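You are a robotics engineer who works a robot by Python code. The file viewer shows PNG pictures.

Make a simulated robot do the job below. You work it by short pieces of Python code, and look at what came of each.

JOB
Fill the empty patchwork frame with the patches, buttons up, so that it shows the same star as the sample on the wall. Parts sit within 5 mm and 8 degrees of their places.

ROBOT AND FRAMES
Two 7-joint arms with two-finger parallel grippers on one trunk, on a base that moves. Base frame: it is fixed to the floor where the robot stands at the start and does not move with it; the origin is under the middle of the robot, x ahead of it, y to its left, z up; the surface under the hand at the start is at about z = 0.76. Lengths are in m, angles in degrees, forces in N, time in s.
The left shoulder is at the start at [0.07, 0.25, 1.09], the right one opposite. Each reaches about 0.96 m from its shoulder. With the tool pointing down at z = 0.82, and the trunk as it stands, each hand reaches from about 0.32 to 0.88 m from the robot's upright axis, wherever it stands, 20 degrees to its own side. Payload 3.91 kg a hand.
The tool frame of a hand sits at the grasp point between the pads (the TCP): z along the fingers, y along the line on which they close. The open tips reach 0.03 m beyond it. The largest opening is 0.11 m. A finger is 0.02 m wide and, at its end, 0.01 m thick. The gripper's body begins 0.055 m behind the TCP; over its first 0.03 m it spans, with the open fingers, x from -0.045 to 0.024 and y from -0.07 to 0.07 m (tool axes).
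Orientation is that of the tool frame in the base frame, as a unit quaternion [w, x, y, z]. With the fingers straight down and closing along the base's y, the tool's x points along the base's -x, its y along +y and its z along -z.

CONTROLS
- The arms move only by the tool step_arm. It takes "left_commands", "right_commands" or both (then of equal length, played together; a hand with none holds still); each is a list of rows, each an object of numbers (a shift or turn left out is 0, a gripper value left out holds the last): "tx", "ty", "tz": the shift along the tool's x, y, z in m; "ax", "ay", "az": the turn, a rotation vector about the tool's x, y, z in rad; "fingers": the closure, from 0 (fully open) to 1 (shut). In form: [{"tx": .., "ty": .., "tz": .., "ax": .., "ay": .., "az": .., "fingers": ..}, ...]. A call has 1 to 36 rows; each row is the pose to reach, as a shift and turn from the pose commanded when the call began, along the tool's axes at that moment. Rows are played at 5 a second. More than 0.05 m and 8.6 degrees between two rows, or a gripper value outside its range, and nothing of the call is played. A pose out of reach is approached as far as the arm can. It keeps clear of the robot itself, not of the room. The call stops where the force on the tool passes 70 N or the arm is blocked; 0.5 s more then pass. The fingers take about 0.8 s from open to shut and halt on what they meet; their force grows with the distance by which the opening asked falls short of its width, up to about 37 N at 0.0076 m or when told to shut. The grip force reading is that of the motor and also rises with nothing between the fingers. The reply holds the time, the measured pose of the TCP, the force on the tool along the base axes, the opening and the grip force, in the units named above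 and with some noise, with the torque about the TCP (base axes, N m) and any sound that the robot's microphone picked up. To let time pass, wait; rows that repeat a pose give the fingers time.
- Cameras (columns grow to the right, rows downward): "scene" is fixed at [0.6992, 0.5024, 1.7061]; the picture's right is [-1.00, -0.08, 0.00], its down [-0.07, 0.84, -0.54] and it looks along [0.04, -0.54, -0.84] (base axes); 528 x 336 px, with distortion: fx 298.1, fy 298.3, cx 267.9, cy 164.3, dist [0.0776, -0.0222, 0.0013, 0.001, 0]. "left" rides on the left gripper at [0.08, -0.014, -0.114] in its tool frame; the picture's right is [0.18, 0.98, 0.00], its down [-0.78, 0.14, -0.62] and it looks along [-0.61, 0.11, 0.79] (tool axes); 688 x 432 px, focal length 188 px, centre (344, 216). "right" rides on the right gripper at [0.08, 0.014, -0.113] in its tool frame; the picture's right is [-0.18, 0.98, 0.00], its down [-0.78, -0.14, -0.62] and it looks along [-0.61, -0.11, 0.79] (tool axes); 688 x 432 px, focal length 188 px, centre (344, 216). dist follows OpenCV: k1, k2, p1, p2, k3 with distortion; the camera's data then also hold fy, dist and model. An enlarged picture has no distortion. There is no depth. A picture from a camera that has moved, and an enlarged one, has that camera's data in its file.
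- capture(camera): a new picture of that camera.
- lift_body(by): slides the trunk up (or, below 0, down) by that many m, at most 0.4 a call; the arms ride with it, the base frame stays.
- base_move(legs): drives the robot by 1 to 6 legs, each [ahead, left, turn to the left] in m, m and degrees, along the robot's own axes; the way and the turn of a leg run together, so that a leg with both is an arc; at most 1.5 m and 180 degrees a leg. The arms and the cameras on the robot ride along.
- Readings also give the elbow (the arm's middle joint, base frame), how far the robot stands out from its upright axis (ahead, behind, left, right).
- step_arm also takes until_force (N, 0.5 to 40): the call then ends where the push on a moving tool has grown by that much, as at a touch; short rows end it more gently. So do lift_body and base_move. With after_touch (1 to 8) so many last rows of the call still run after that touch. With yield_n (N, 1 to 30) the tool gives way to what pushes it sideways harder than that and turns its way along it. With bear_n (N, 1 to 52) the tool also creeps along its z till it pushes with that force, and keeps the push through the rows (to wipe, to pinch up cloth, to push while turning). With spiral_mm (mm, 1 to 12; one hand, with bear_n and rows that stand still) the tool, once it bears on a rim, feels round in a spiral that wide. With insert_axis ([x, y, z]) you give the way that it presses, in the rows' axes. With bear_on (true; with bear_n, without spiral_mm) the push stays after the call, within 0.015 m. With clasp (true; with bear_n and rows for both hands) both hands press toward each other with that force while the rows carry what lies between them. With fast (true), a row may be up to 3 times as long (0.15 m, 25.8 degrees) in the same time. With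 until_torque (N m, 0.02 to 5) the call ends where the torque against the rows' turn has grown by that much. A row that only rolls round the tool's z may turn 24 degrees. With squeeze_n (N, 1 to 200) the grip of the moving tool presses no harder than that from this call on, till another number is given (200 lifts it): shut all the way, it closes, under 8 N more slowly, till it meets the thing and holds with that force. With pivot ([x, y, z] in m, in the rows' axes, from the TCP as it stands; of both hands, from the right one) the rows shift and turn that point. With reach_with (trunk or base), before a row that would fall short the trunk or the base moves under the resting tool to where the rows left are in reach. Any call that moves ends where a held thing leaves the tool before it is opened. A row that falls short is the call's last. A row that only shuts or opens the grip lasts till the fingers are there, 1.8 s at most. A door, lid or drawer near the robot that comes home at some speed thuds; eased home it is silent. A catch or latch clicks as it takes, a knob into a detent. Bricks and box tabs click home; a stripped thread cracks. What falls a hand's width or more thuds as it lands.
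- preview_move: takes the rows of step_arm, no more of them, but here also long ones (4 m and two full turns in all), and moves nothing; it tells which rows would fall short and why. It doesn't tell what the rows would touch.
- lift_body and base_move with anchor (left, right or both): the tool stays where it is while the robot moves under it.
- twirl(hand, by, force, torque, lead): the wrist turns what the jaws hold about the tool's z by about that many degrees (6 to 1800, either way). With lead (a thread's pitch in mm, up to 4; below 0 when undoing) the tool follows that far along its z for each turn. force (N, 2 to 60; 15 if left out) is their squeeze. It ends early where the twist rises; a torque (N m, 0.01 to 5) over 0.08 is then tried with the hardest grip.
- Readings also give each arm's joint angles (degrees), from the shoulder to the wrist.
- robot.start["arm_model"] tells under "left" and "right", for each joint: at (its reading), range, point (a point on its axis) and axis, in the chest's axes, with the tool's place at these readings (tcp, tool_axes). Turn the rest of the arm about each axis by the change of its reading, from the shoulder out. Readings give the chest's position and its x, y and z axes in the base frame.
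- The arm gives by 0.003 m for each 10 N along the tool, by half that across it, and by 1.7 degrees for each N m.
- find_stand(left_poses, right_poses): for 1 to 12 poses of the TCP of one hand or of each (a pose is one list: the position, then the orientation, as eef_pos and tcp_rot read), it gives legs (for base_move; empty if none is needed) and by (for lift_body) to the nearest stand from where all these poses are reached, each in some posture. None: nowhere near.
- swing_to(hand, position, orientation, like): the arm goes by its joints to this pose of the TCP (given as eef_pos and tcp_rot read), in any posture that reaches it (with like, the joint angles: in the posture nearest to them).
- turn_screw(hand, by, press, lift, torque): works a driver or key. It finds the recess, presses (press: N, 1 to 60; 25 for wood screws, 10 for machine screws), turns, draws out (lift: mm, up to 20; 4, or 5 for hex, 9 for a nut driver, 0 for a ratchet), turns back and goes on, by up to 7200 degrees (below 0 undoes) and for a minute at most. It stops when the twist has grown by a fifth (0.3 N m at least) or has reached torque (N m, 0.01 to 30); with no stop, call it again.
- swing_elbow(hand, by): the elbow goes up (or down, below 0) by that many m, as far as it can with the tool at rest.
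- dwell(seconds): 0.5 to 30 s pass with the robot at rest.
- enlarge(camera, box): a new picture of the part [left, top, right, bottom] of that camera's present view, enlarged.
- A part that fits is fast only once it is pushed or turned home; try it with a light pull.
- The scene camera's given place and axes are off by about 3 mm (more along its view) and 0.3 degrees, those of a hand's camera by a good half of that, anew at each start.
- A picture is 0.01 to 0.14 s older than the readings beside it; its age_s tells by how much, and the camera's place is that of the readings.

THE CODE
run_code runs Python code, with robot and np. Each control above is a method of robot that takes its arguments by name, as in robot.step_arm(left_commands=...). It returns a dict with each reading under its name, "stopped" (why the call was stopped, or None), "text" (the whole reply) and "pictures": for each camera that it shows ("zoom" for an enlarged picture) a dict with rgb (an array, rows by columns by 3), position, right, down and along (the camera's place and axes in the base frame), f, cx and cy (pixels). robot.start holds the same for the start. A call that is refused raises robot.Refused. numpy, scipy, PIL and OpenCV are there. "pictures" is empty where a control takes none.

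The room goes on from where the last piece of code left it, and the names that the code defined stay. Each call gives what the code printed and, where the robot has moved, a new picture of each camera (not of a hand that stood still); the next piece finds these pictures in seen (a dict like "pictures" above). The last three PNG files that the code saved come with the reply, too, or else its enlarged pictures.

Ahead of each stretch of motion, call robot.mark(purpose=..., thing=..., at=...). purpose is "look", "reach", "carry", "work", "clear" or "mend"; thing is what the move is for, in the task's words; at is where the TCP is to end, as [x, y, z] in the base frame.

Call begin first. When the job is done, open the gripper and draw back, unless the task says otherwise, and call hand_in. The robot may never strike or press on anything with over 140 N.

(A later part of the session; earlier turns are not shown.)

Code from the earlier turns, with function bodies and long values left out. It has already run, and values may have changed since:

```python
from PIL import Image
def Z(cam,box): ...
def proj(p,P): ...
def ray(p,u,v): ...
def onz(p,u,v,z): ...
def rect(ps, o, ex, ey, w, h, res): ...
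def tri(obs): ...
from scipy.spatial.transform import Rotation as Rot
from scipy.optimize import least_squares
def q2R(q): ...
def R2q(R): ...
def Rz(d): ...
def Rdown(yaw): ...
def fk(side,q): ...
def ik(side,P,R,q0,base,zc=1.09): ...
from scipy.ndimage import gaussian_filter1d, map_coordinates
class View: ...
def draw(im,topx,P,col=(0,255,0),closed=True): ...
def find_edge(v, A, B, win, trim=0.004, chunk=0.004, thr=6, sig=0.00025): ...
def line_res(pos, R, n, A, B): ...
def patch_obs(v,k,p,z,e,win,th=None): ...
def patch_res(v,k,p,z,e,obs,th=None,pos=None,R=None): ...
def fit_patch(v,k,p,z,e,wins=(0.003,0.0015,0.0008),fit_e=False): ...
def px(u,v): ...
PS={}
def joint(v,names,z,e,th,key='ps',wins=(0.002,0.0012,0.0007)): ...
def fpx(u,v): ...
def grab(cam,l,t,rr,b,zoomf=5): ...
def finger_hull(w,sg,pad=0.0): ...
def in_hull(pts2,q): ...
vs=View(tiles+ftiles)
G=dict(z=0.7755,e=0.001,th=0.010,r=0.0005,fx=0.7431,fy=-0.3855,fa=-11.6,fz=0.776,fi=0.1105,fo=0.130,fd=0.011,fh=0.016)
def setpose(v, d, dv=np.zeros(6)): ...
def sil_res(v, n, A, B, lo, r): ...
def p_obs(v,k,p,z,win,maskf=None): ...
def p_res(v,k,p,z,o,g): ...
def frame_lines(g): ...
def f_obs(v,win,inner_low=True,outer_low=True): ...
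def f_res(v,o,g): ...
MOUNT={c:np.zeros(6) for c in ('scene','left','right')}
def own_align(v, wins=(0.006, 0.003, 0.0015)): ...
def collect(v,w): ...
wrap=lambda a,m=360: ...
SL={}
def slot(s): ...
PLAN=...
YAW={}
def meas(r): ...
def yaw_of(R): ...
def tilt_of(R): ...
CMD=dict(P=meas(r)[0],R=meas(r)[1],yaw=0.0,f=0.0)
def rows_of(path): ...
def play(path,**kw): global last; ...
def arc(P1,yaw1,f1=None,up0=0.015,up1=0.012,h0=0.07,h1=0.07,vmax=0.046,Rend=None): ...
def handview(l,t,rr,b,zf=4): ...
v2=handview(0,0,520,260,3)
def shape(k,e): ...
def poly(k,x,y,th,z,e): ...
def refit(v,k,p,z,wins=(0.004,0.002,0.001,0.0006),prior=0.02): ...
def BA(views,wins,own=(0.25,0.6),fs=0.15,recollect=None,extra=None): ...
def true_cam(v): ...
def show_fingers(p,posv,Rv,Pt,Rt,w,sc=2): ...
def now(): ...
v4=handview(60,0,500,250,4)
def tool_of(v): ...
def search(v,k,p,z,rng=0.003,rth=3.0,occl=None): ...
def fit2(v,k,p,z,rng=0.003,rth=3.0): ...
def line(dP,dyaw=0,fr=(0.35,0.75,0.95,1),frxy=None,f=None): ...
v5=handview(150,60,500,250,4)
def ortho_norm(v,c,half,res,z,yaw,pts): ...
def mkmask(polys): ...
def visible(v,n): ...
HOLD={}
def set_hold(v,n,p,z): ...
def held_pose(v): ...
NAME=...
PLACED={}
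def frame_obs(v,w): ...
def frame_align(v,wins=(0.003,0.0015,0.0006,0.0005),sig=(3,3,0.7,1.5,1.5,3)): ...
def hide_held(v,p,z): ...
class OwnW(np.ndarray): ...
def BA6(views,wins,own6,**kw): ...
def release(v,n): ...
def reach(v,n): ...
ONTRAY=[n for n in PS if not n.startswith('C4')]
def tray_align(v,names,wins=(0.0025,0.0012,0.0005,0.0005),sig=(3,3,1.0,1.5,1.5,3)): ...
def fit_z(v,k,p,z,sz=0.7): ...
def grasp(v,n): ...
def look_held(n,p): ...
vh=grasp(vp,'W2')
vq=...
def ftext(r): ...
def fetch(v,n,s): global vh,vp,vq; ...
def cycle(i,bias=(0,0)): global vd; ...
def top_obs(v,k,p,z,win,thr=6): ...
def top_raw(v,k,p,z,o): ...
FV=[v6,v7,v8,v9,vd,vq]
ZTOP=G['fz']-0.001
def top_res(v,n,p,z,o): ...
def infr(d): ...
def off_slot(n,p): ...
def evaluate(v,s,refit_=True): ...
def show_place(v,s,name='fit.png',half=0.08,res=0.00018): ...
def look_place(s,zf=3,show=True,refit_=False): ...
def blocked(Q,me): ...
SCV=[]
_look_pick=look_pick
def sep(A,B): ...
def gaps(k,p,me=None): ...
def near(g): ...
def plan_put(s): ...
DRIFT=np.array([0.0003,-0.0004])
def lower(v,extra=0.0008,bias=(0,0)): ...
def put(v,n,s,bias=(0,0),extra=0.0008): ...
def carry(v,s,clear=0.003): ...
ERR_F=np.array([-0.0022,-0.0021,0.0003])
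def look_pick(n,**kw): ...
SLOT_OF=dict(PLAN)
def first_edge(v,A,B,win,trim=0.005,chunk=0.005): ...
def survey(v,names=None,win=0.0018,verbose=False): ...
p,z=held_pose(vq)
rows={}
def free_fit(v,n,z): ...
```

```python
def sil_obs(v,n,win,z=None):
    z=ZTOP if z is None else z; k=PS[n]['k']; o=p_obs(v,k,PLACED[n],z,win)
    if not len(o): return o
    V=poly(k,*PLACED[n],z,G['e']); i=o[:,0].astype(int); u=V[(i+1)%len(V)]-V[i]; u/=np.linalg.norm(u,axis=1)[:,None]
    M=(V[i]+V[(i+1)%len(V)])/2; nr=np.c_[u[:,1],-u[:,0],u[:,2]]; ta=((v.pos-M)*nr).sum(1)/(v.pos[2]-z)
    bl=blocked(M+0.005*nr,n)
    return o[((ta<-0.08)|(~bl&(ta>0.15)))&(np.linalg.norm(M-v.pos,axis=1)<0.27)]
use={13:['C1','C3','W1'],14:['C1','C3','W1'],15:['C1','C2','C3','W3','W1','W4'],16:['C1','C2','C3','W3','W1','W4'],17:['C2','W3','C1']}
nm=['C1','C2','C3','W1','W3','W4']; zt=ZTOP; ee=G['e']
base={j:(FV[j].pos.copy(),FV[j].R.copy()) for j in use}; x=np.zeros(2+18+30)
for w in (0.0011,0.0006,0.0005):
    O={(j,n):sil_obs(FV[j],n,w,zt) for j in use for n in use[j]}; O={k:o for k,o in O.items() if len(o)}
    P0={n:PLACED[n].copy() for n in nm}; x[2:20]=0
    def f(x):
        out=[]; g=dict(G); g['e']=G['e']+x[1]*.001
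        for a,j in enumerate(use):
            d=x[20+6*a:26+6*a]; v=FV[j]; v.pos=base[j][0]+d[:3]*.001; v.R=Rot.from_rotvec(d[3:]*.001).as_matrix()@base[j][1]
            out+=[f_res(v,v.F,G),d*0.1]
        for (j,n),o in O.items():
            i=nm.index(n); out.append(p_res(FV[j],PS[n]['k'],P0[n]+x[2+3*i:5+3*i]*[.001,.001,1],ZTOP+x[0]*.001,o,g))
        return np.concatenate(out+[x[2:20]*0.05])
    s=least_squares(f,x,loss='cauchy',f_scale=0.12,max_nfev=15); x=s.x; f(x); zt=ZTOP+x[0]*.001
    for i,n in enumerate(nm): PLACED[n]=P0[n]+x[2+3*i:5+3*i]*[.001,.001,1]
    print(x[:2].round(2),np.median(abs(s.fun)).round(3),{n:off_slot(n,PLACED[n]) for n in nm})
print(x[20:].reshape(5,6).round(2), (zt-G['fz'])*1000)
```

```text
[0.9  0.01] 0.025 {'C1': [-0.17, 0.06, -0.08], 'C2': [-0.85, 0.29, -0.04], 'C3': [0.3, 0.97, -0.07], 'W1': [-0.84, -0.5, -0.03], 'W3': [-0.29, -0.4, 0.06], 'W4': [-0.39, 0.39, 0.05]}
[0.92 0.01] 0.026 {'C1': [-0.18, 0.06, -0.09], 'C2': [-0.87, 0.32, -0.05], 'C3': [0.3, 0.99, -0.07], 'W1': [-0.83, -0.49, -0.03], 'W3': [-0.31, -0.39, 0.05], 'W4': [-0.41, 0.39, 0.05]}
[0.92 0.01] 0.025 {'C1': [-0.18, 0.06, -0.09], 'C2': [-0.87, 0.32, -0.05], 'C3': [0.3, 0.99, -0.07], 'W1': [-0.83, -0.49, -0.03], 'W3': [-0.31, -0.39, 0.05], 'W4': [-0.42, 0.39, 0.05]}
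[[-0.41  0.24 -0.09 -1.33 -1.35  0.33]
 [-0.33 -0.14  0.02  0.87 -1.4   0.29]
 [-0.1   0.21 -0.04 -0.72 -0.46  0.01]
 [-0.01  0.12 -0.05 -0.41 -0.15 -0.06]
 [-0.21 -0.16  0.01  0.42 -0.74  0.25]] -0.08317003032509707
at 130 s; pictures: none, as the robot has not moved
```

```python
ZTOP=G['fz']-0.0001; DZH=0.0004
def far_obs(v,n,win):
    p=PLACED[n]; k=PS[n]['k']; V=poly(k,*p,ZTOP,G['e']+0.0003); o=[]
    for i in range(len(V)):
        A,B=V[i],V[(i+1)%len(V)]; u=(B-A)/np.linalg.norm(B-A); ta=((v.pos-A)@np.array([u[1],-u[0],0]))/(v.pos[2]-ZTOP)
        if ta>-0.12 or min((A-v.pos)@v.R[:,2],(B-v.pos)@v.R[:,2])<0.04: continue
        for P,g in first_edge(v,A,B,win):
            d=P-v.pos; Q=v.pos+d*((ZTOP+0.005-v.pos[2])/d[2])
            if (v.cam=='scene' or np.linalg.norm(d)<0.27) and np.linalg.norm(Q[:2]-p[:2])>0.0105: o.append((i,0,*v.norm(P),g))
    o=np.array(o).reshape(-1,5)
    return o[visible(v,o[:,2:4])] if len(o) else o
def survey(v,names=None,verbose=False):
    for n in (names or list(PLACED)):
        p0=PLACED[n].copy(); k=PS[n]['k']; of=far_obs(v,n,0.0016); d=np.zeros(3); s=None
        for w in (0.0011,0.0005):
            on=sil_obs(v,n,w); on=on[on[:,1]==1] if len(on) else np.zeros((0,5)); o=np.vstack([of,on])
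            if len(o)<6: break
            s=least_squares(lambda d:np.r_[p_res(v,k,p0+d*[.001,.001,1],ZTOP,o,G),d*[0.25,0.25,0.6]],d,loss='soft_l1',f_scale=0.1); d=s.x
            PLACED[n]=p0+d*[.001,.001,1]
        if s is not None and (verbose or abs(d).max()>0.4): print('  survey',n,'changed',d.round(2),np.bincount(o[:,0].astype(int)),round(float(np.median(abs(s.fun))),2))
def look_held(n,p):
    v=handview(90,0,600,250,3); v.tiles.append(Z('right',[275,120,413,206])); v.tiles.append(Z('right',[275,160,413,246]))
    tray_align(v,ONTRAY); Pt,Rt=tool_of(v); z=G['z']+DZH
    p,info=fit2(v,PS[n]['k'],[Pt[0],Pt[1],p[2]],z,0.002,3); v.p=p; v.info=info
    print(info,'own scale dz',round((fit_z(v,PS[n]['k'],p,z)[1]-z)*1000,2)); set_hold(v,n,p,z)
    im,tp=v.ortho(p[:2],0.05,0.00015,z,CMD['yaw']); draw(im,tp,poly(PS[n]['k'],*p,z,G['e'])); Image.fromarray(im).save('held.png')
    return v
def lower(v,extra=0.001,bias=(0,0)):
    s=SLOT_OF[HOLD['n']]; fin,ins=plan_put(s); v.fin=fin
    h=(tool_of(v)[0]-CMD['P'])*1000; dr=(np.array([-2.05+0.8*(h[0]+1.73),-2.14+0.25*(h[1]+2.4)])-h[:2])*.001; print('expect drift',(dr*1000).round(2))
    a=ins[:2]-v.p[:2]-dr+bias; b=fin[:2]-v.p[:2]-dr+bias; dz=ZTOP-v.z-extra
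    P0=CMD['P'].copy(); R1=Rz(v.dd[2])@CMD['R']
    prof=[(0,0.05),(0,0.25),(0,0.55),(0.45,0.78),(1,0.88),(1,1),(1,1)] if np.linalg.norm(a-b)>1e-4 else [(0,0.04),(0,0.2),(0,0.55),(0,0.85),(0,1),(0,1)]
    return play([(P0+[*(a+(b-a)*u),dz*w],R1,1.0) for u,w in prof],until_force=7)
put.__defaults__=((0,0),0.001)
p_,info=fit2(vh,'T',vh.p,G['z']+DZH,0.001,1); set_hold(vh,'P4',p_,G['z']+DZH)
p,z=held_pose(vq); hide_held(vq,p,z); survey(vq,verbose=True); evaluate(vq,'purple_top',False)
print({n:off_slot(n,p) for n,p in PLACED.items()})
cycle(9)
```

```text
hold [-0.29  0.17 32.11] 26.06
  survey C4 changed [-0.17  0.61  0.01] [ 0 11  6  1] 0.02
  survey W2 changed [-0.56  0.07 -0.  ] [ 0 14] 0.04
  survey C1 changed [ 0.02 -0.    0.  ] [ 8 11  0  8] 0.01
  survey W3 changed [ 0.01 -0.    0.02] [16 19 16] 0.02
  survey C2 changed [-0.04 -0.02 -0.01] [ 5  1  8 11] 0.01
  survey W4 changed [0.02 0.03 0.08] [16  1] 0.01
  survey T3 changed [-0.26 -0.12 -0.05] [11 11  8] 0.22
slip [-0.06  0.12 -0.33] {'score': 9.2, 'res': 0.077, 'n': [3, 4, 11], 'd': [-0.06, -0.03, -0.08]} clear 3.16 to slot [ 1.03 -2.08 -0.05] tilt [-0.06  0.19] err [-1.49 -1.29  0.06]
{'C4': [-0.95, 0.64, -0.32], 'W2': [0.44, 0.24, 0.05], 'C1': [-0.16, 0.06, -0.09], 'W3': [-0.3, -0.39, 0.07], 'C2': [-0.91, 0.29, -0.06], 'W1': [-0.83, -0.49, -0.03], 'C3': [0.3, 0.99, -0.07], 'W4': [-0.4, 0.42, 0.13], 'T3': [0.45, -0.68, -0.04]}
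final [0.4  0.14] {'C4': 0.58, 'W2': 1.28, 'T3': 1.51, 'frame': 1.62} | insert {'C4': 1.49, 'W2': 2.2, 'T3': 2.42, 'frame': 3.83}
expect drift [-0.37 -0.58]
t 131.9 tcp [ 0.8063 -0.4299  0.8125] err mm [-2.7 -0.8  2.6] yaw -37.45 tilt [ 0.11 -0.04] F [-0.8, -0.6, 1.1] w 0.0119 19.5 q [73.5, 63.4, -76.3, 59.2, -95.8, 85.1, -147.4] el [0.438, -0.3804, 1.0366]
align [-0.68 -0.    0.52 -0.41 -0.21  0.14] {0: (24, -0.0), 1: (18, 0.01), 2: (6, -0.0)}
slip [ 0.03  0.66 -1.66] {'score': 8.3, 'res': 0.086, 'n': [1, 4, 7], 'd': [0.18, 0.06, -0.16]} clear -8.68 to slot [-0.79 -0.   -0.04] tilt [-0.02  0.16] err [-1.47 -1.93  1.44]
down: off final [0.37 0.02] gaps {'C4': 0.58, 'W2': 1.04, 'T3': 1.71, 'frame': 1.23}
t 132.5 tcp [ 0.8069 -0.4294  0.8096] err mm [-2.1 -0.3 -0.3] yaw -37.45 tilt [ 0.22 -0.07] F [-0.6, 0.2, 0.5] w 0.0278 0.0 q [73.4, 63.3, -76.4, 59.2, -95.8, 85.1, -147.4] el [0.4367, -0.3761, 1.036]
20 rows every row is in reach
t 137.5 tcp [0.6407 0.2605 0.8246] err mm [-1.8 -0.7  3. ] yaw -13.44 tilt [ 0.09 -0.24] F [0.3, 0.4, 0.3] w 0.0278 0.0 q [75.0, 14.7, -85.6, 107.4, -104.0, 94.5, -74.9] el [0.6253, -0.1097, 0.9901]
T2 vs map [-0.46 -0.43  0.03] {'score': 9.7, 'res': 0.024, 'n': [11, 14, 2], 'd': [0.54, 0.27, 0.03]} tool off [-0.9  -0.06] tips above 14.29 tilt [-0.06 -0.13]
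t 139.3 tcp [0.6395 0.2596 0.8113] err mm [-2.1 -1.6  2.3] yaw -13.55 tilt [ 0.21 -0.14] F [0.2, 0.3, 0.6] w 0.0119 13.3 q [74.0, 14.7, -86.6, 107.0, -105.0, 93.7, -75.2] el [0.6263, -0.1115, 0.9851]
tray align [-1.5   1.56 -0.99  1.94 -0.04  0.84] ['K1', 'P1'] 0.029
{'score': 9.3, 'res': 0.01, 'n': [11, 5, 1], 'd': [-0.22, -0.16, -0.11]} own scale dz 0.13
hold [ 0.    0.38 31.82] -92.93
final [-0.44 -0.4 ] {'C4': 0.56, 'W3': 1.04, 'P4': 2.44, 'frame': 1.62} | insert {'C4': 1.49, 'W3': 1.96, 'P4': 3.36, 'frame': 3.84}
22 rows, turn -85.0 every row is in reach
t 144.6 tcp [ 0.7623 -0.4557  0.8231] err mm [-2.3 -0.1  0.6] yaw -98.11 tilt [ 0.16 -0.01] F [-0.1, -0.6, 0.1] w 0.0115 18.2 q [70.3, 70.4, -73.0, 65.6, -95.2, 85.8, -87.5] el [0.394, -0.3976, 1.0442]
align [-1.23  0.94  0.51 -1.08  0.75  0.07] {0: (20, -0.0), 1: (17, 0.0), 3: (21, 0.02)}
  survey P4 changed [ 0.06  0.44 -0.05] [8] 0.05
slip [-0.08  0.12  0.18] {'score': 10.6, 'res': 0.005, 'n': [11, 5, 1], 'd': [-0.23, 0.27, -0.07]} clear 2.79 to slot [ 2.47 -2.42 -0.37] tilt [0.27 0.02] err [-3.53 -1.67  0.09]
{'C4': [-0.92, 0.8, -0.23], 'W2': [0.46, 0.24, -0.08], 'C1': [-0.16, 0.06, -0.09], 'W3': [-0.3, -0.35, 0.02], 'C2': [-0.8, 0.34, -0.03], 'W1': [-0.83, -0.38, -0.03], 'C3': [0.3, 0.99, -0.07], 'W4': [-0.4, 0.42, 0.13], 'T3': [0.45, -0.68, -0.04], 'P4': [0.74, 0.6, -0.0]}
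at 145 s; pictures: scene, right, pick.png, held.png, fit.png
```

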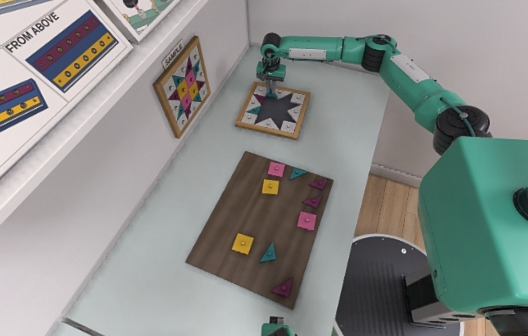

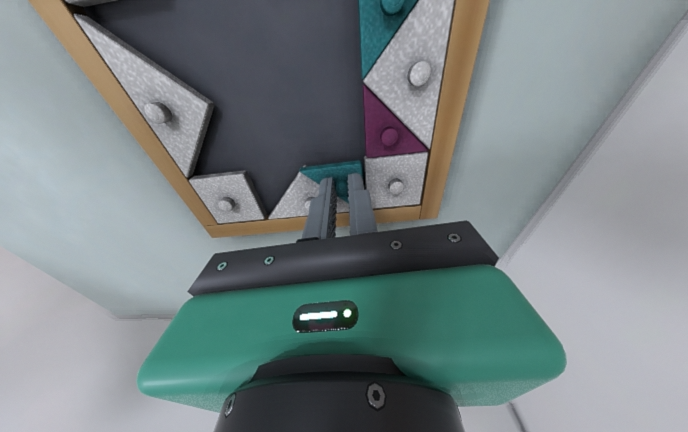

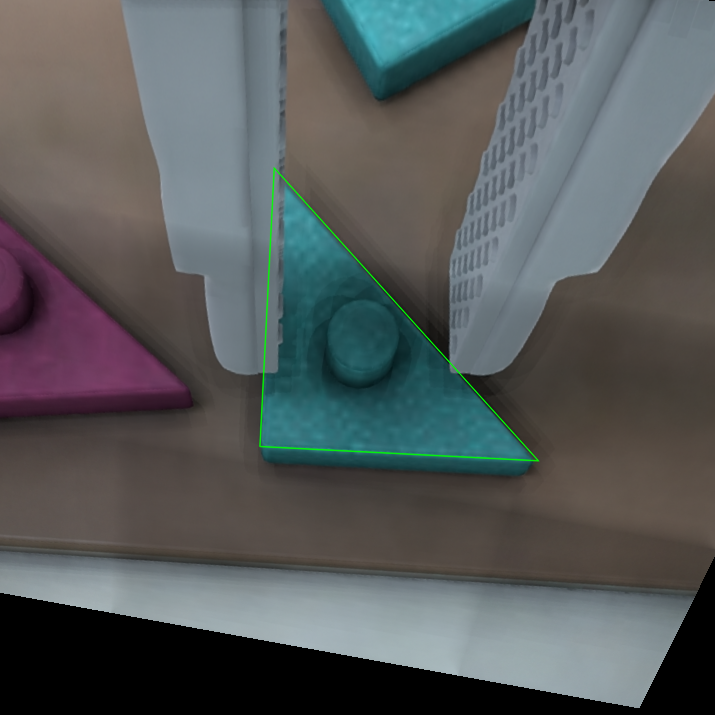

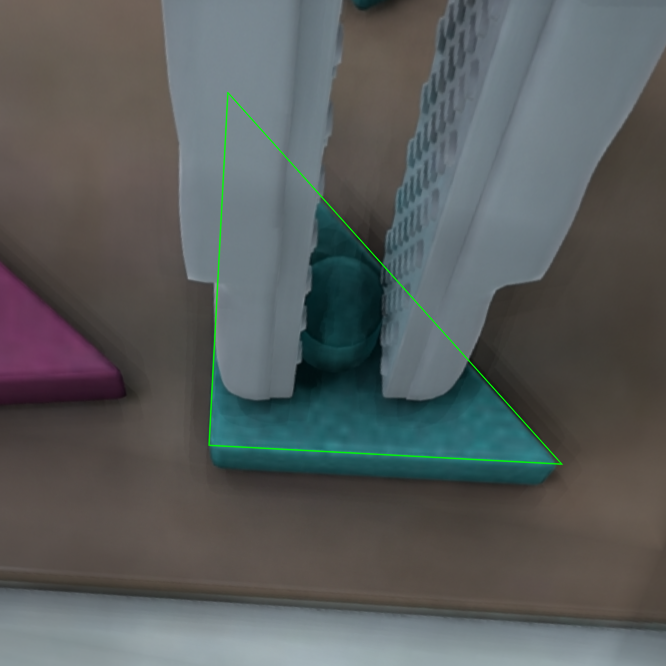

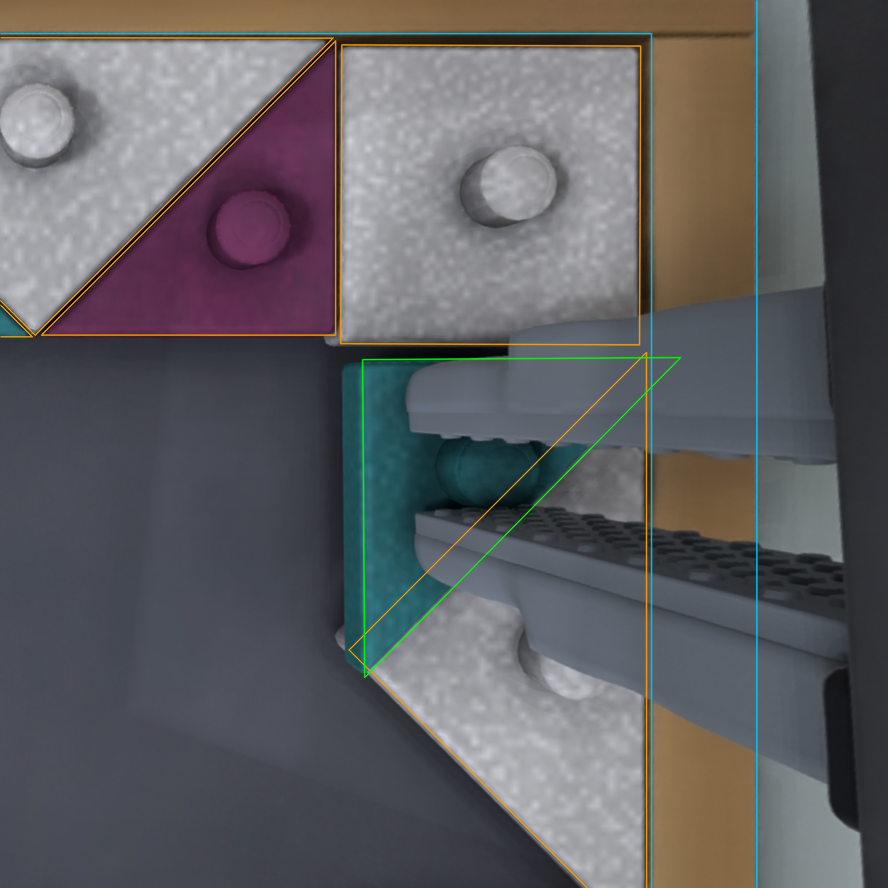

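```python
cycle(10)
```

```text
final [-0.36 -0.4 ] {'C4': 0.56, 'W3': 1.12, 'P4': 2.32, 'frame': 1.62} | insert {'C4': 1.49, 'W3': 2.04, 'P4': 3.24, 'frame': 3.84}
expect drift [ 0.04 -0.29]
t 146.2 tcp [ 0.7638 -0.4572  0.8117] err mm [-2.8  0.9  2.1] yaw -98.6 tilt [ 0.24 -0.1 ] F [0.9, 0.3, 0.0] w 0.0115 18.5 q [69.4, 69.6, -73.2, 64.0, -95.2, 84.6, -87.8] el [0.3956, -0.397, 1.0417]
align [-0.06  0.88  0.19 -0.25  2.   -0.1 ] {0: (15, 0.0), 1: (17, 0.0), 3: (19, 0.01)}
slip [0.05 0.06 0.11] {'score': 8.7, 'res': 0.014, 'n': [11, 5, 0], 'd': [-0.25, 0.36, 0.11]} clear -9.11 to slot [-0.02  0.01  0.14] tilt [ 0.3  -0.07] err [-3.02 -1.7   1.05]
down: off final [0.38 0.39] gaps {'C4': 0.27, 'W3': 1.57, 'P4': 1.9, 'frame': 1.97}
t 146.8 tcp [ 0.764  -0.4571  0.8108] err mm [-2.6  1.   1.2] yaw -98.6 tilt [ 0.24 -0.1 ] F [0.6, -0.6, -0.4] w 0.0276 0.0 q [69.4, 69.6, -73.2, 64.0, -95.1, 84.6, -87.8] el [0.3956, -0.397, 1.0417]
16 rows every row is in reach
t 151.1 tcp [0.5798 0.0398 0.8235] err mm [-2.1 -1.9  1.5] yaw -61.34 tilt [ 0.14 -0.22] F [-0.4, -0.6, -0.6] w 0.0276 0.0 q [69.5, 50.2, -80.7, 133.4, -104.0, 93.8, -37.1] el [0.5064, -0.3239, 0.9913]
P2 vs map [-0.25  0.18 -0.1 ] {'score': 8.6, 'res': 0.017, 'n': [9, 6, 8], 'd': [-0.0, -0.17, 0.15]} tool off [-1.09  1.83] tips above 14.84 tilt [ 0.17 -0.13]
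t 153.9 tcp [0.577  0.0429 0.8115] err mm [-3.8 -0.7  2.7] yaw -61.08 tilt [-0.22 -0.14] F [-0.4, -0.2, -0.1] w 0.0115 16.1 q [68.8, 49.8, -82.7, 133.1, -106.4, 92.5, -36.8] el [0.5033, -0.3231, 0.9936]
tray align [-0.26  0.81  0.02 -0.02 -0.01 -1.42] ['K1', 'P3'] 0.022
{'score': 8.1, 'res': 0.037, 'n': [9, 3, 10], 'd': [0.23, -0.22, 0.03]} own scale dz -0.03
hold [-1.02  0.36 31.09] -50.61
final [-0.3 -0.4] {'W3': 1.17, 'C2': 1.71, 'T2': 2.66, 'frame': 1.62} | insert {'W3': 2.09, 'C2': 2.63, 'T2': 2.9, 'frame': 3.84}
17 rows, turn 10.4 every row is in reach
t 158.1 tcp [ 0.6897 -0.4416  0.8238] err mm [-4.3 -0.7  2. ] yaw -50.93 tilt [-0.1  -0.21] F [-1.3, -0.3, 0.3] w 0.0114 18.1 q [70.6, 81.9, -78.4, 82.2, -91.5, 81.7, -129.0] el [0.3224, -0.4218, 1.068]
align [-0.91 -0.57  1.16 -0.07  0.34 -0.08] {0: (9, -0.0), 1: (11, 0.0), 2: (4, -0.01), 3: (13, 0.0)}
  survey T2 changed [-0.58  0.24  0.09] [10  0  2] 0.02
slip [-0.02  0.02 -0.19] {'score': 9.7, 'res': 0.019, 'n': [9, 4, 10], 'd': [0.13, 0.17, 0.06]} clear 2.57 to slot [-1.12 -1.72  0.05] tilt [-0.17 -0.15] err [-2.02 -2.09 -0.13]
{'C4': [-0.92, 0.8, -0.23], 'W2': [0.54, 0.24, 0.0], 'C1': [-0.02, 0.14, -0.09], 'W3': [-0.11, -0.32, 0.09], 'C2': [-0.82, 0.26, 0.03], 'W1': [-0.72, -0.56, 0.02], 'C3': [0.3, 0.99, -0.07], 'W4': [-0.59, 0.44, 0.16], 'T3': [0.78, -0.75, -0.06], 'P4': [0.47, 0.3, 0.02], 'T2': [-0.59, 0.11, -0.05]}
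at 158 s; pictures: scene, right, pick.png, held.png, fit.png
```

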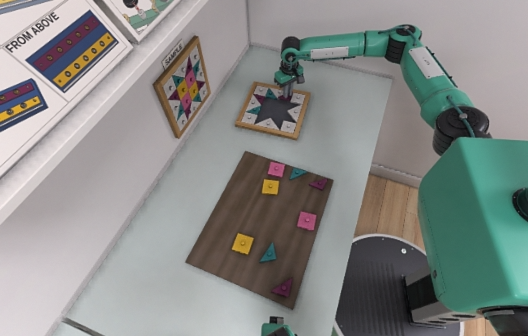

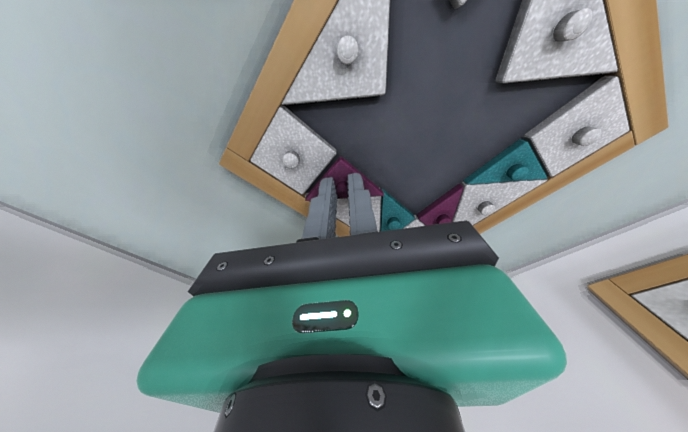

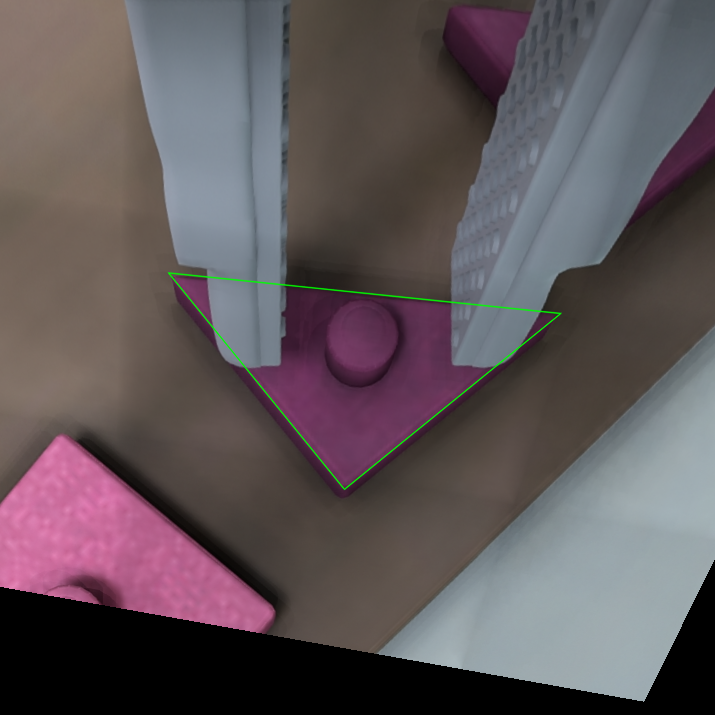

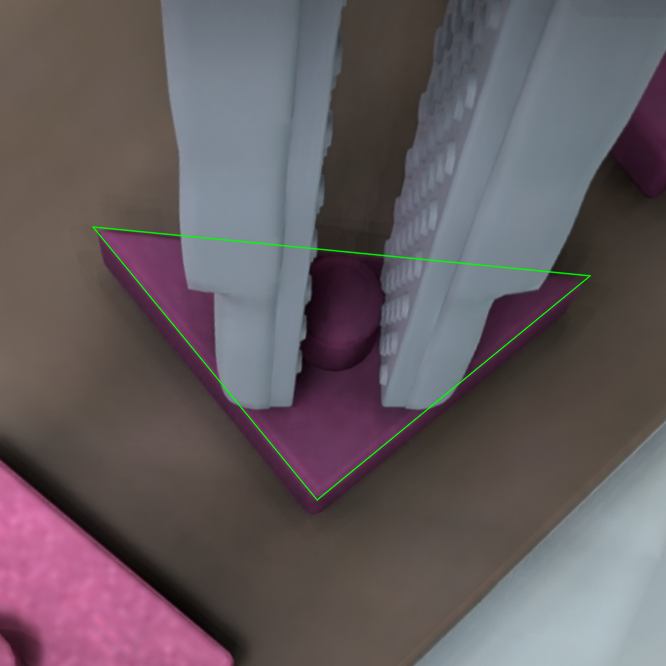

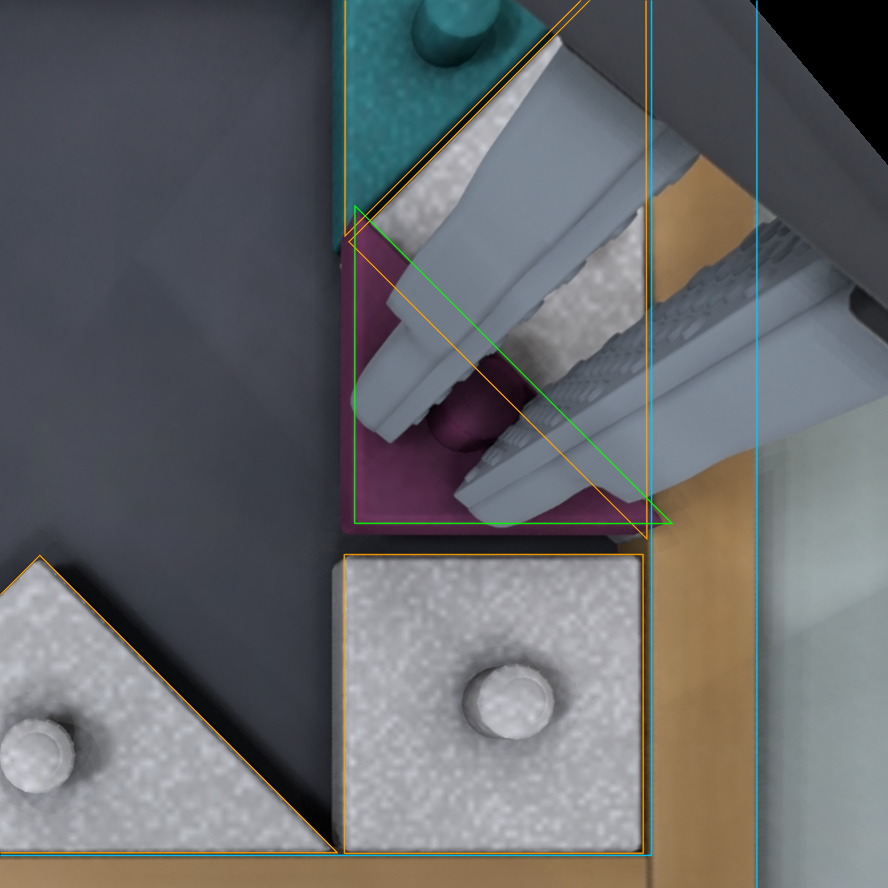

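```python
cycle(11)
```

```text
final [-0.3 -0.4] {'W3': 1.26, 'C2': 1.72, 'T2': 2.24, 'frame': 1.62} | insert {'W3': 2.17, 'C2': 2.64, 'T2': 2.4, 'frame': 3.84}
expect drift [-0.26  0.02]
t 159.7 tcp [ 0.6909 -0.443   0.8108] err mm [-1.8 -0.1  1.7] yaw -50.93 tilt [-0.15 -0.05] F [0.7, -1.2, 1.7] w 0.0114 18.1 q [69.4, 81.7, -78.8, 81.7, -91.5, 80.1, -129.2] el [0.3241, -0.422, 1.0638]
align [-0.68 -0.25  1.05 -0.45  0.14  1.09] {0: (9, -0.0), 1: (9, 0.0), 3: (12, 0.0)}
slip [-0.13 -0.08  0.03] {'score': 11.3, 'res': 0.029, 'n': [9, 2, 10], 'd': [0.02, -0.23, -0.22]} clear -9.22 to slot [0.25 0.27 0.13] tilt [-0.14 -0.16] err [-2.15 -2.01  0.72]
down: off final [0.11 0.08] gaps {'W3': 1.15, 'C2': 1.75, 'T2': 2.14, 'frame': 1.74}
t 160.3 tcp [ 0.6914 -0.4441  0.8101] err mm [-1.3 -1.2  1. ] yaw -50.93 tilt [-0.1  -0.21] F [-0.6, -0.5, -0.5] w 0.0276 0.0 q [69.4, 81.6, -78.8, 81.6, -91.5, 80.2, -129.2] el [0.3248, -0.4209, 1.0648]
13 rows every row is in reach
t 163.7 tcp [ 0.6367 -0.067   0.8245] err mm [-3.5  0.   2.2] yaw -57.49 tilt [ 0.1  -0.06] F [-0.2, 0.3, -0.2] w 0.0276 0.0 q [69.1, 63.5, -78.4, 124.5, -101.7, 89.2, -62.4] el [0.4302, -0.3776, 1.0267]
T4 vs map [-0.67 -0.75  0.01] {'score': 10.3, 'res': 0.024, 'n': [5, 16, 7], 'd': [0.03, -0.05, 0.01]} tool off [ 0.92 -0.8 ] tips above 16.15 tilt [ 0.12 -0.05]
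t 165.7 tcp [ 0.6386 -0.0691  0.8098] err mm [-2.5 -1.3  2. ] yaw -57.49 tilt [ 0.05 -0.16] F [-0.1, -0.1, 1.5] w 0.012 20.4 q [67.6, 63.4, -79.1, 123.6, -103.3, 87.6, -63.1] el [0.4316, -0.3777, 1.0213]
tray align [ 0.13  0.98  0.45 -0.13  1.82  0.79] ['Y2', 'K2', 'P3'] 0.045
{'score': 9.5, 'res': 0.011, 'n': [1, 16, 5], 'd': [-0.04, 0.2, -0.14]} own scale dz -0.96
hold [ 1.61  0.42 30.4 ] 133.36
final [-0.4 -0.3] {'C2': 0.64, 'W1': 1.24, 'P2': 1.46, 'frame': 1.62} | insert {'C2': 1.56, 'W1': 2.16, 'P2': 2.11, 'frame': 3.84}
14 rows, turn 2.6 every row is in reach
t 169.2 tcp [ 0.6647 -0.4016  0.8234] err mm [-3.2 -0.4  2.3] yaw -54.67 tilt [-0.21 -0.15] F [-0.4, 0.3, -0.4] w 0.012 20.1 q [63.4, 85.3, -72.6, 92.4, -92.5, 80.6, -118.3] el [0.2959, -0.4267, 1.0718]
align [ 0.51 -0.16 -0.23  0.19  0.99  1.18] {0: (6, 0.02), 1: (5, -0.01), 2: (17, -0.0), 3: (20, -0.01), 11: (4, -0.05)}
  survey C3 changed [ 0.36  1.18 -0.  ] [ 0  0 11  8] 0.02
  survey T3 changed [-0.44  0.16  0.04] [11  0  7] 0.01
slip [-0.11 -0.05 -0.07] {'score': 9.8, 'res': 0.009, 'n': [1, 16, 5], 'd': [-0.11, 0.1, -0.07]} clear 4.08 to slot [-3.09  0.08 -0.04] tilt [-0.19 -0.  ] err [-1.15 -2.37  1.39]
{'C4': [-0.92, 0.8, -0.23], 'W2': [0.54, 0.24, 0.0], 'C1': [0.18, 0.11, -0.01], 'W3': [-0.11, -0.32, 0.09], 'C2': [-0.82, 0.29, -0.03], 'W1': [-0.64, -0.19, 0.07], 'C3': [0.42, 2.22, -0.07], 'W4': [-0.44, 0.51, 0.17], 'T3': [0.32, -0.69, -0.02], 'P4': [0.47, 0.3, 0.02], 'T2': [-0.59, 0.11, -0.05], 'P2': [-0.19, -0.32, -0.13]}
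at 169 s; pictures: scene, right, pick.png, held.png, fit.png
```

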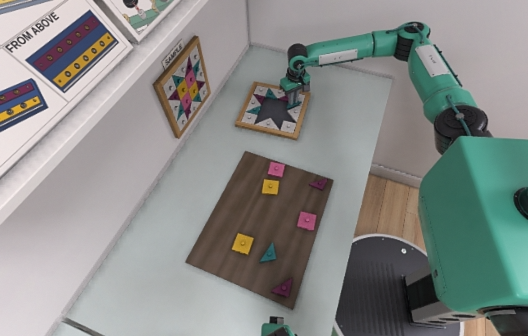

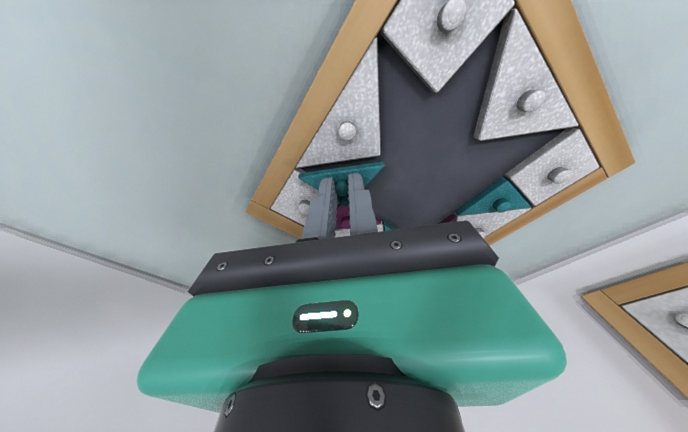

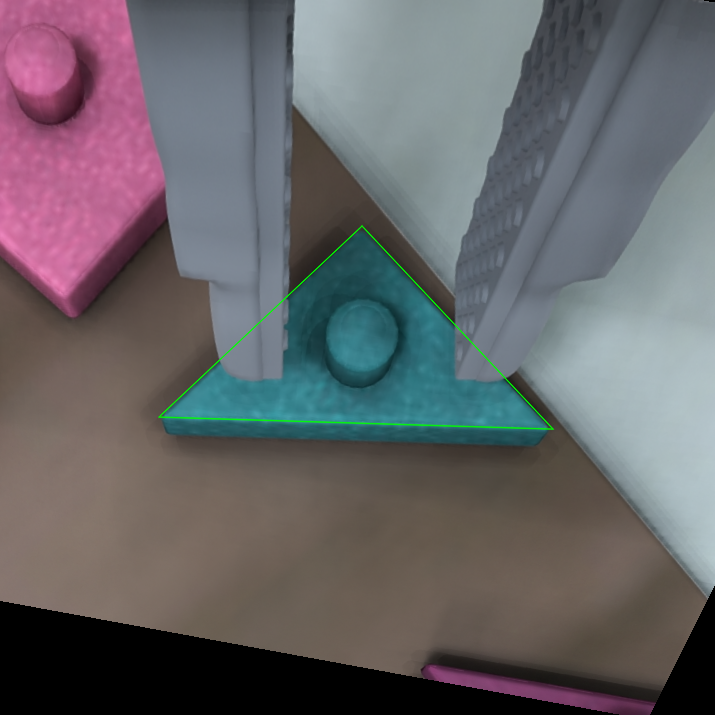

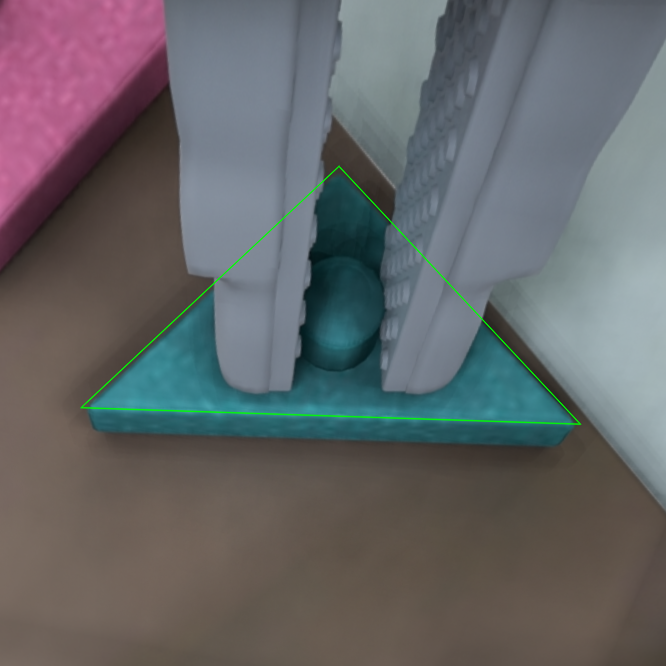

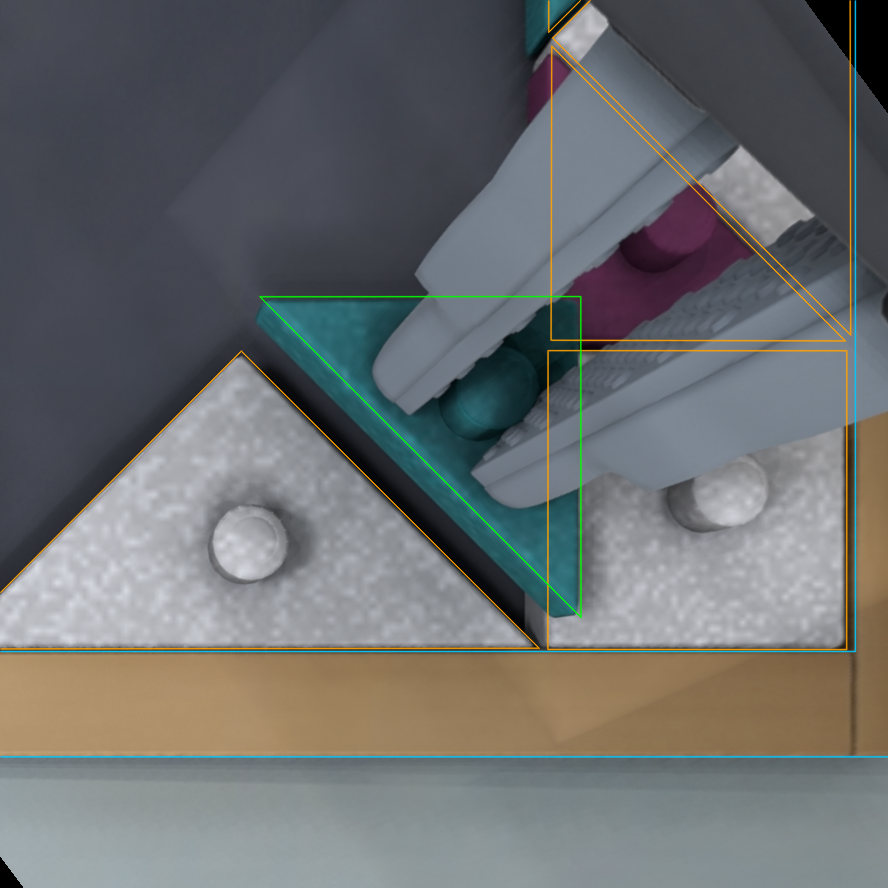

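```python
def from_off(n,o):
    t=slot(SLOT_OF[n]); return np.array([*(t[:2]+Rz(G['fa'])[:2,:2]@np.array(o[:2])*.001),PLACED[n][2]])
PLACED['C3']=from_off('C3',[0.3,0.9])
_survey=survey
def survey(v,names=None,verbose=False):
    old={n:p.copy() for n,p in PLACED.items()}; _survey(v,names,verbose)
    for n in PLACED:
        if gaps(PS[n]['k'],PLACED[n],n)['frame']<-0.25: print('  rejected',n); PLACED[n]=old[n]
zz=G['z']+DZH-0.0006; p_,info=fit2(vh,'T',vh.p,zz,0.001,1); print(info); set_hold(vh,'T4',p_,zz)
evaluate(vq,'teal_bottom',False)
cycle(12)
```

```text
{'score': 10.3, 'res': 0.03, 'n': [5, 16, 5], 'd': [-0.04, 0.04, 0.02]}
hold [ 1.38  0.11 31.  ] 133.37
slip [-0.09 -0.04 -0.06] {'score': 10.1, 'res': 0.023, 'n': [5, 16, 5], 'd': [-0.24, 0.11, -0.06]} clear 3.49 to slot [-2.97  0.45 -0.06] tilt [-0.19 -0.  ] err [-1.15 -2.37  1.39]
final [-0.4 -0.3] {'C2': 0.62, 'W1': 1.4, 'P2': 1.46, 'frame': 1.62} | insert {'C2': 1.54, 'W1': 2.32, 'P2': 2.11, 'frame': 3.84}
expect drift [-0.44  0.23]
t 170.8 tcp [ 0.6616 -0.4016  0.8097] err mm [-3.3 -0.4  2.2] yaw -54.67 tilt [-0.15 -0.05] F [0.5, -0.7, 2.8] w 0.012 20.2 q [62.1, 85.3, -73.2, 92.5, -92.7, 78.8, -118.3] el [0.298, -0.426, 1.074]
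align [0.11 0.71 0.85 0.31 0.06 1.12] {0: (4, 0.01), 1: (3, -0.01), 2: (17, -0.0), 3: (20, -0.01), 11: (3, -0.03)}
slip [ 0.68 -0.48  2.03] {'score': 10.0, 'res': 0.044, 'n': [3, 6, 3], 'd': [0.08, 0.12, 0.53]} clear -9.46 to slot [ 0.15  0.36 -0.08] tilt [-0.11  0.11] err [-1.24 -2.22  2.01]
down: off final [ 0.33 -0.09] gaps {'C2': 0.48, 'W1': 1.73, 'P2': 1.13, 'frame': 1.97}
t 171.4 tcp [ 0.6618 -0.4024  0.8085] err mm [-3.1 -1.2  1. ] yaw -54.77 tilt [-0. -0.] F [-0.3, -0.5, -0.4] w 0.0278 0.1 q [62.1, 85.3, -73.3, 92.5, -92.8, 78.8, -118.2] el [0.298, -0.426, 1.074]
13 rows every row is in reach
t 175.0 tcp [ 0.5548 -0.0283  0.8225] err mm [-3.4  0.1  1.5] yaw -16.33 tilt [0.02 0.11] F [-0.4, 0.4, 0.1] w 0.0278 0.0 q [69.1, 63.8, -81.7, 138.4, -104.0, 89.8, -89.8] el [0.4327, -0.379, 1.0222]
P3 vs map [-0.98 -0.32  0.4 ] {'score': 8.6, 'res': 0.058, 'n': [7, 14, 1], 'd': [0.02, -0.07, 0.15]} tool off [-0.09 -0.85] tips above 13.05 tilt [0.06 0.05]
t 177.0 tcp [ 0.5546 -0.0291  0.8118] err mm [-3.5  0.2  2.1] yaw -16.33 tilt [0.02 0.11] F [-0.1, -0.8, 1.2] w 0.0116 19.9 q [67.8, 63.8, -82.4, 137.9, -105.8, 88.9, -90.1] el [0.4309, -0.3784, 1.0153]
tray align [ 0.47  0.57 -1.16  0.06  0.06 -0.23] ['K1'] 0.013
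{'score': 8.3, 'res': 0.057, 'n': [9, 7, 1], 'd': [-0.09, -0.16, -0.21]} own scale dz 0.36
hold [ 1.33  0.16 30.74] -95.6
final [-0.4  0.3] {'W1': 1.7, 'C3': 1.79, 'T4': 2.72, 'frame': 1.62} | insert {'W1': 2.62, 'C3': 2.71, 'T4': 3.25, 'frame': 3.84}
16 rows, turn -79.5 every row is in reach
t 181.1 tcp [ 0.6791 -0.3305  0.8237] err mm [-2.3 -0.4  2.3] yaw -95.84 tilt [-0.1 -0.4] F [-0.1, 0.2, -0.6] w 0.0116 20.1 q [66.7, 82.0, -74.9, 99.5, -94.3, 82.3, -66.8] el [0.3195, -0.4192, 1.0634]
align [ 0.24  0.02  0.32  0.37 -0.5   1.93] {1: (16, -0.0), 2: (28, 0.02), 3: (18, -0.0), 10: (19, 0.06)}
  survey T3 changed [ 0.3  -0.05 -0.69] [10] 0.13
slip [ 0.38 -0.64  0.07] {'score': 10.2, 'res': 0.021, 'n': [11, 6, 1], 'd': [0.08, -0.04, 0.07]} clear 3.58 to slot [-0.67  1.54 -0.03] tilt [-0.1  -0.26] err [-3.22 -2.86  0.87]
{'C4': [-0.92, 0.8, -0.23], 'W2': [0.62, 0.24, 0.03], 'C1': [-0.04, 0.05, -0.03], 'W3': [-0.11, -0.32, 0.09], 'C2': [-0.82, 0.29, -0.03], 'W1': [-0.67, -0.15, 0.05], 'C3': [0.43, 0.95, 0.04], 'W4': [-0.47, 0.54, 0.16], 'T3': [0.63, -0.68, -0.7], 'P4': [0.71, 0.3, 0.0], 'T2': [-0.59, 0.11, -0.05], 'P2': [-0.19, -0.32, -0.13], 'T4': [-0.07, -0.39, 0.08]}
at 181 s; pictures: scene, right, pick.png, held.png, fit.png
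```

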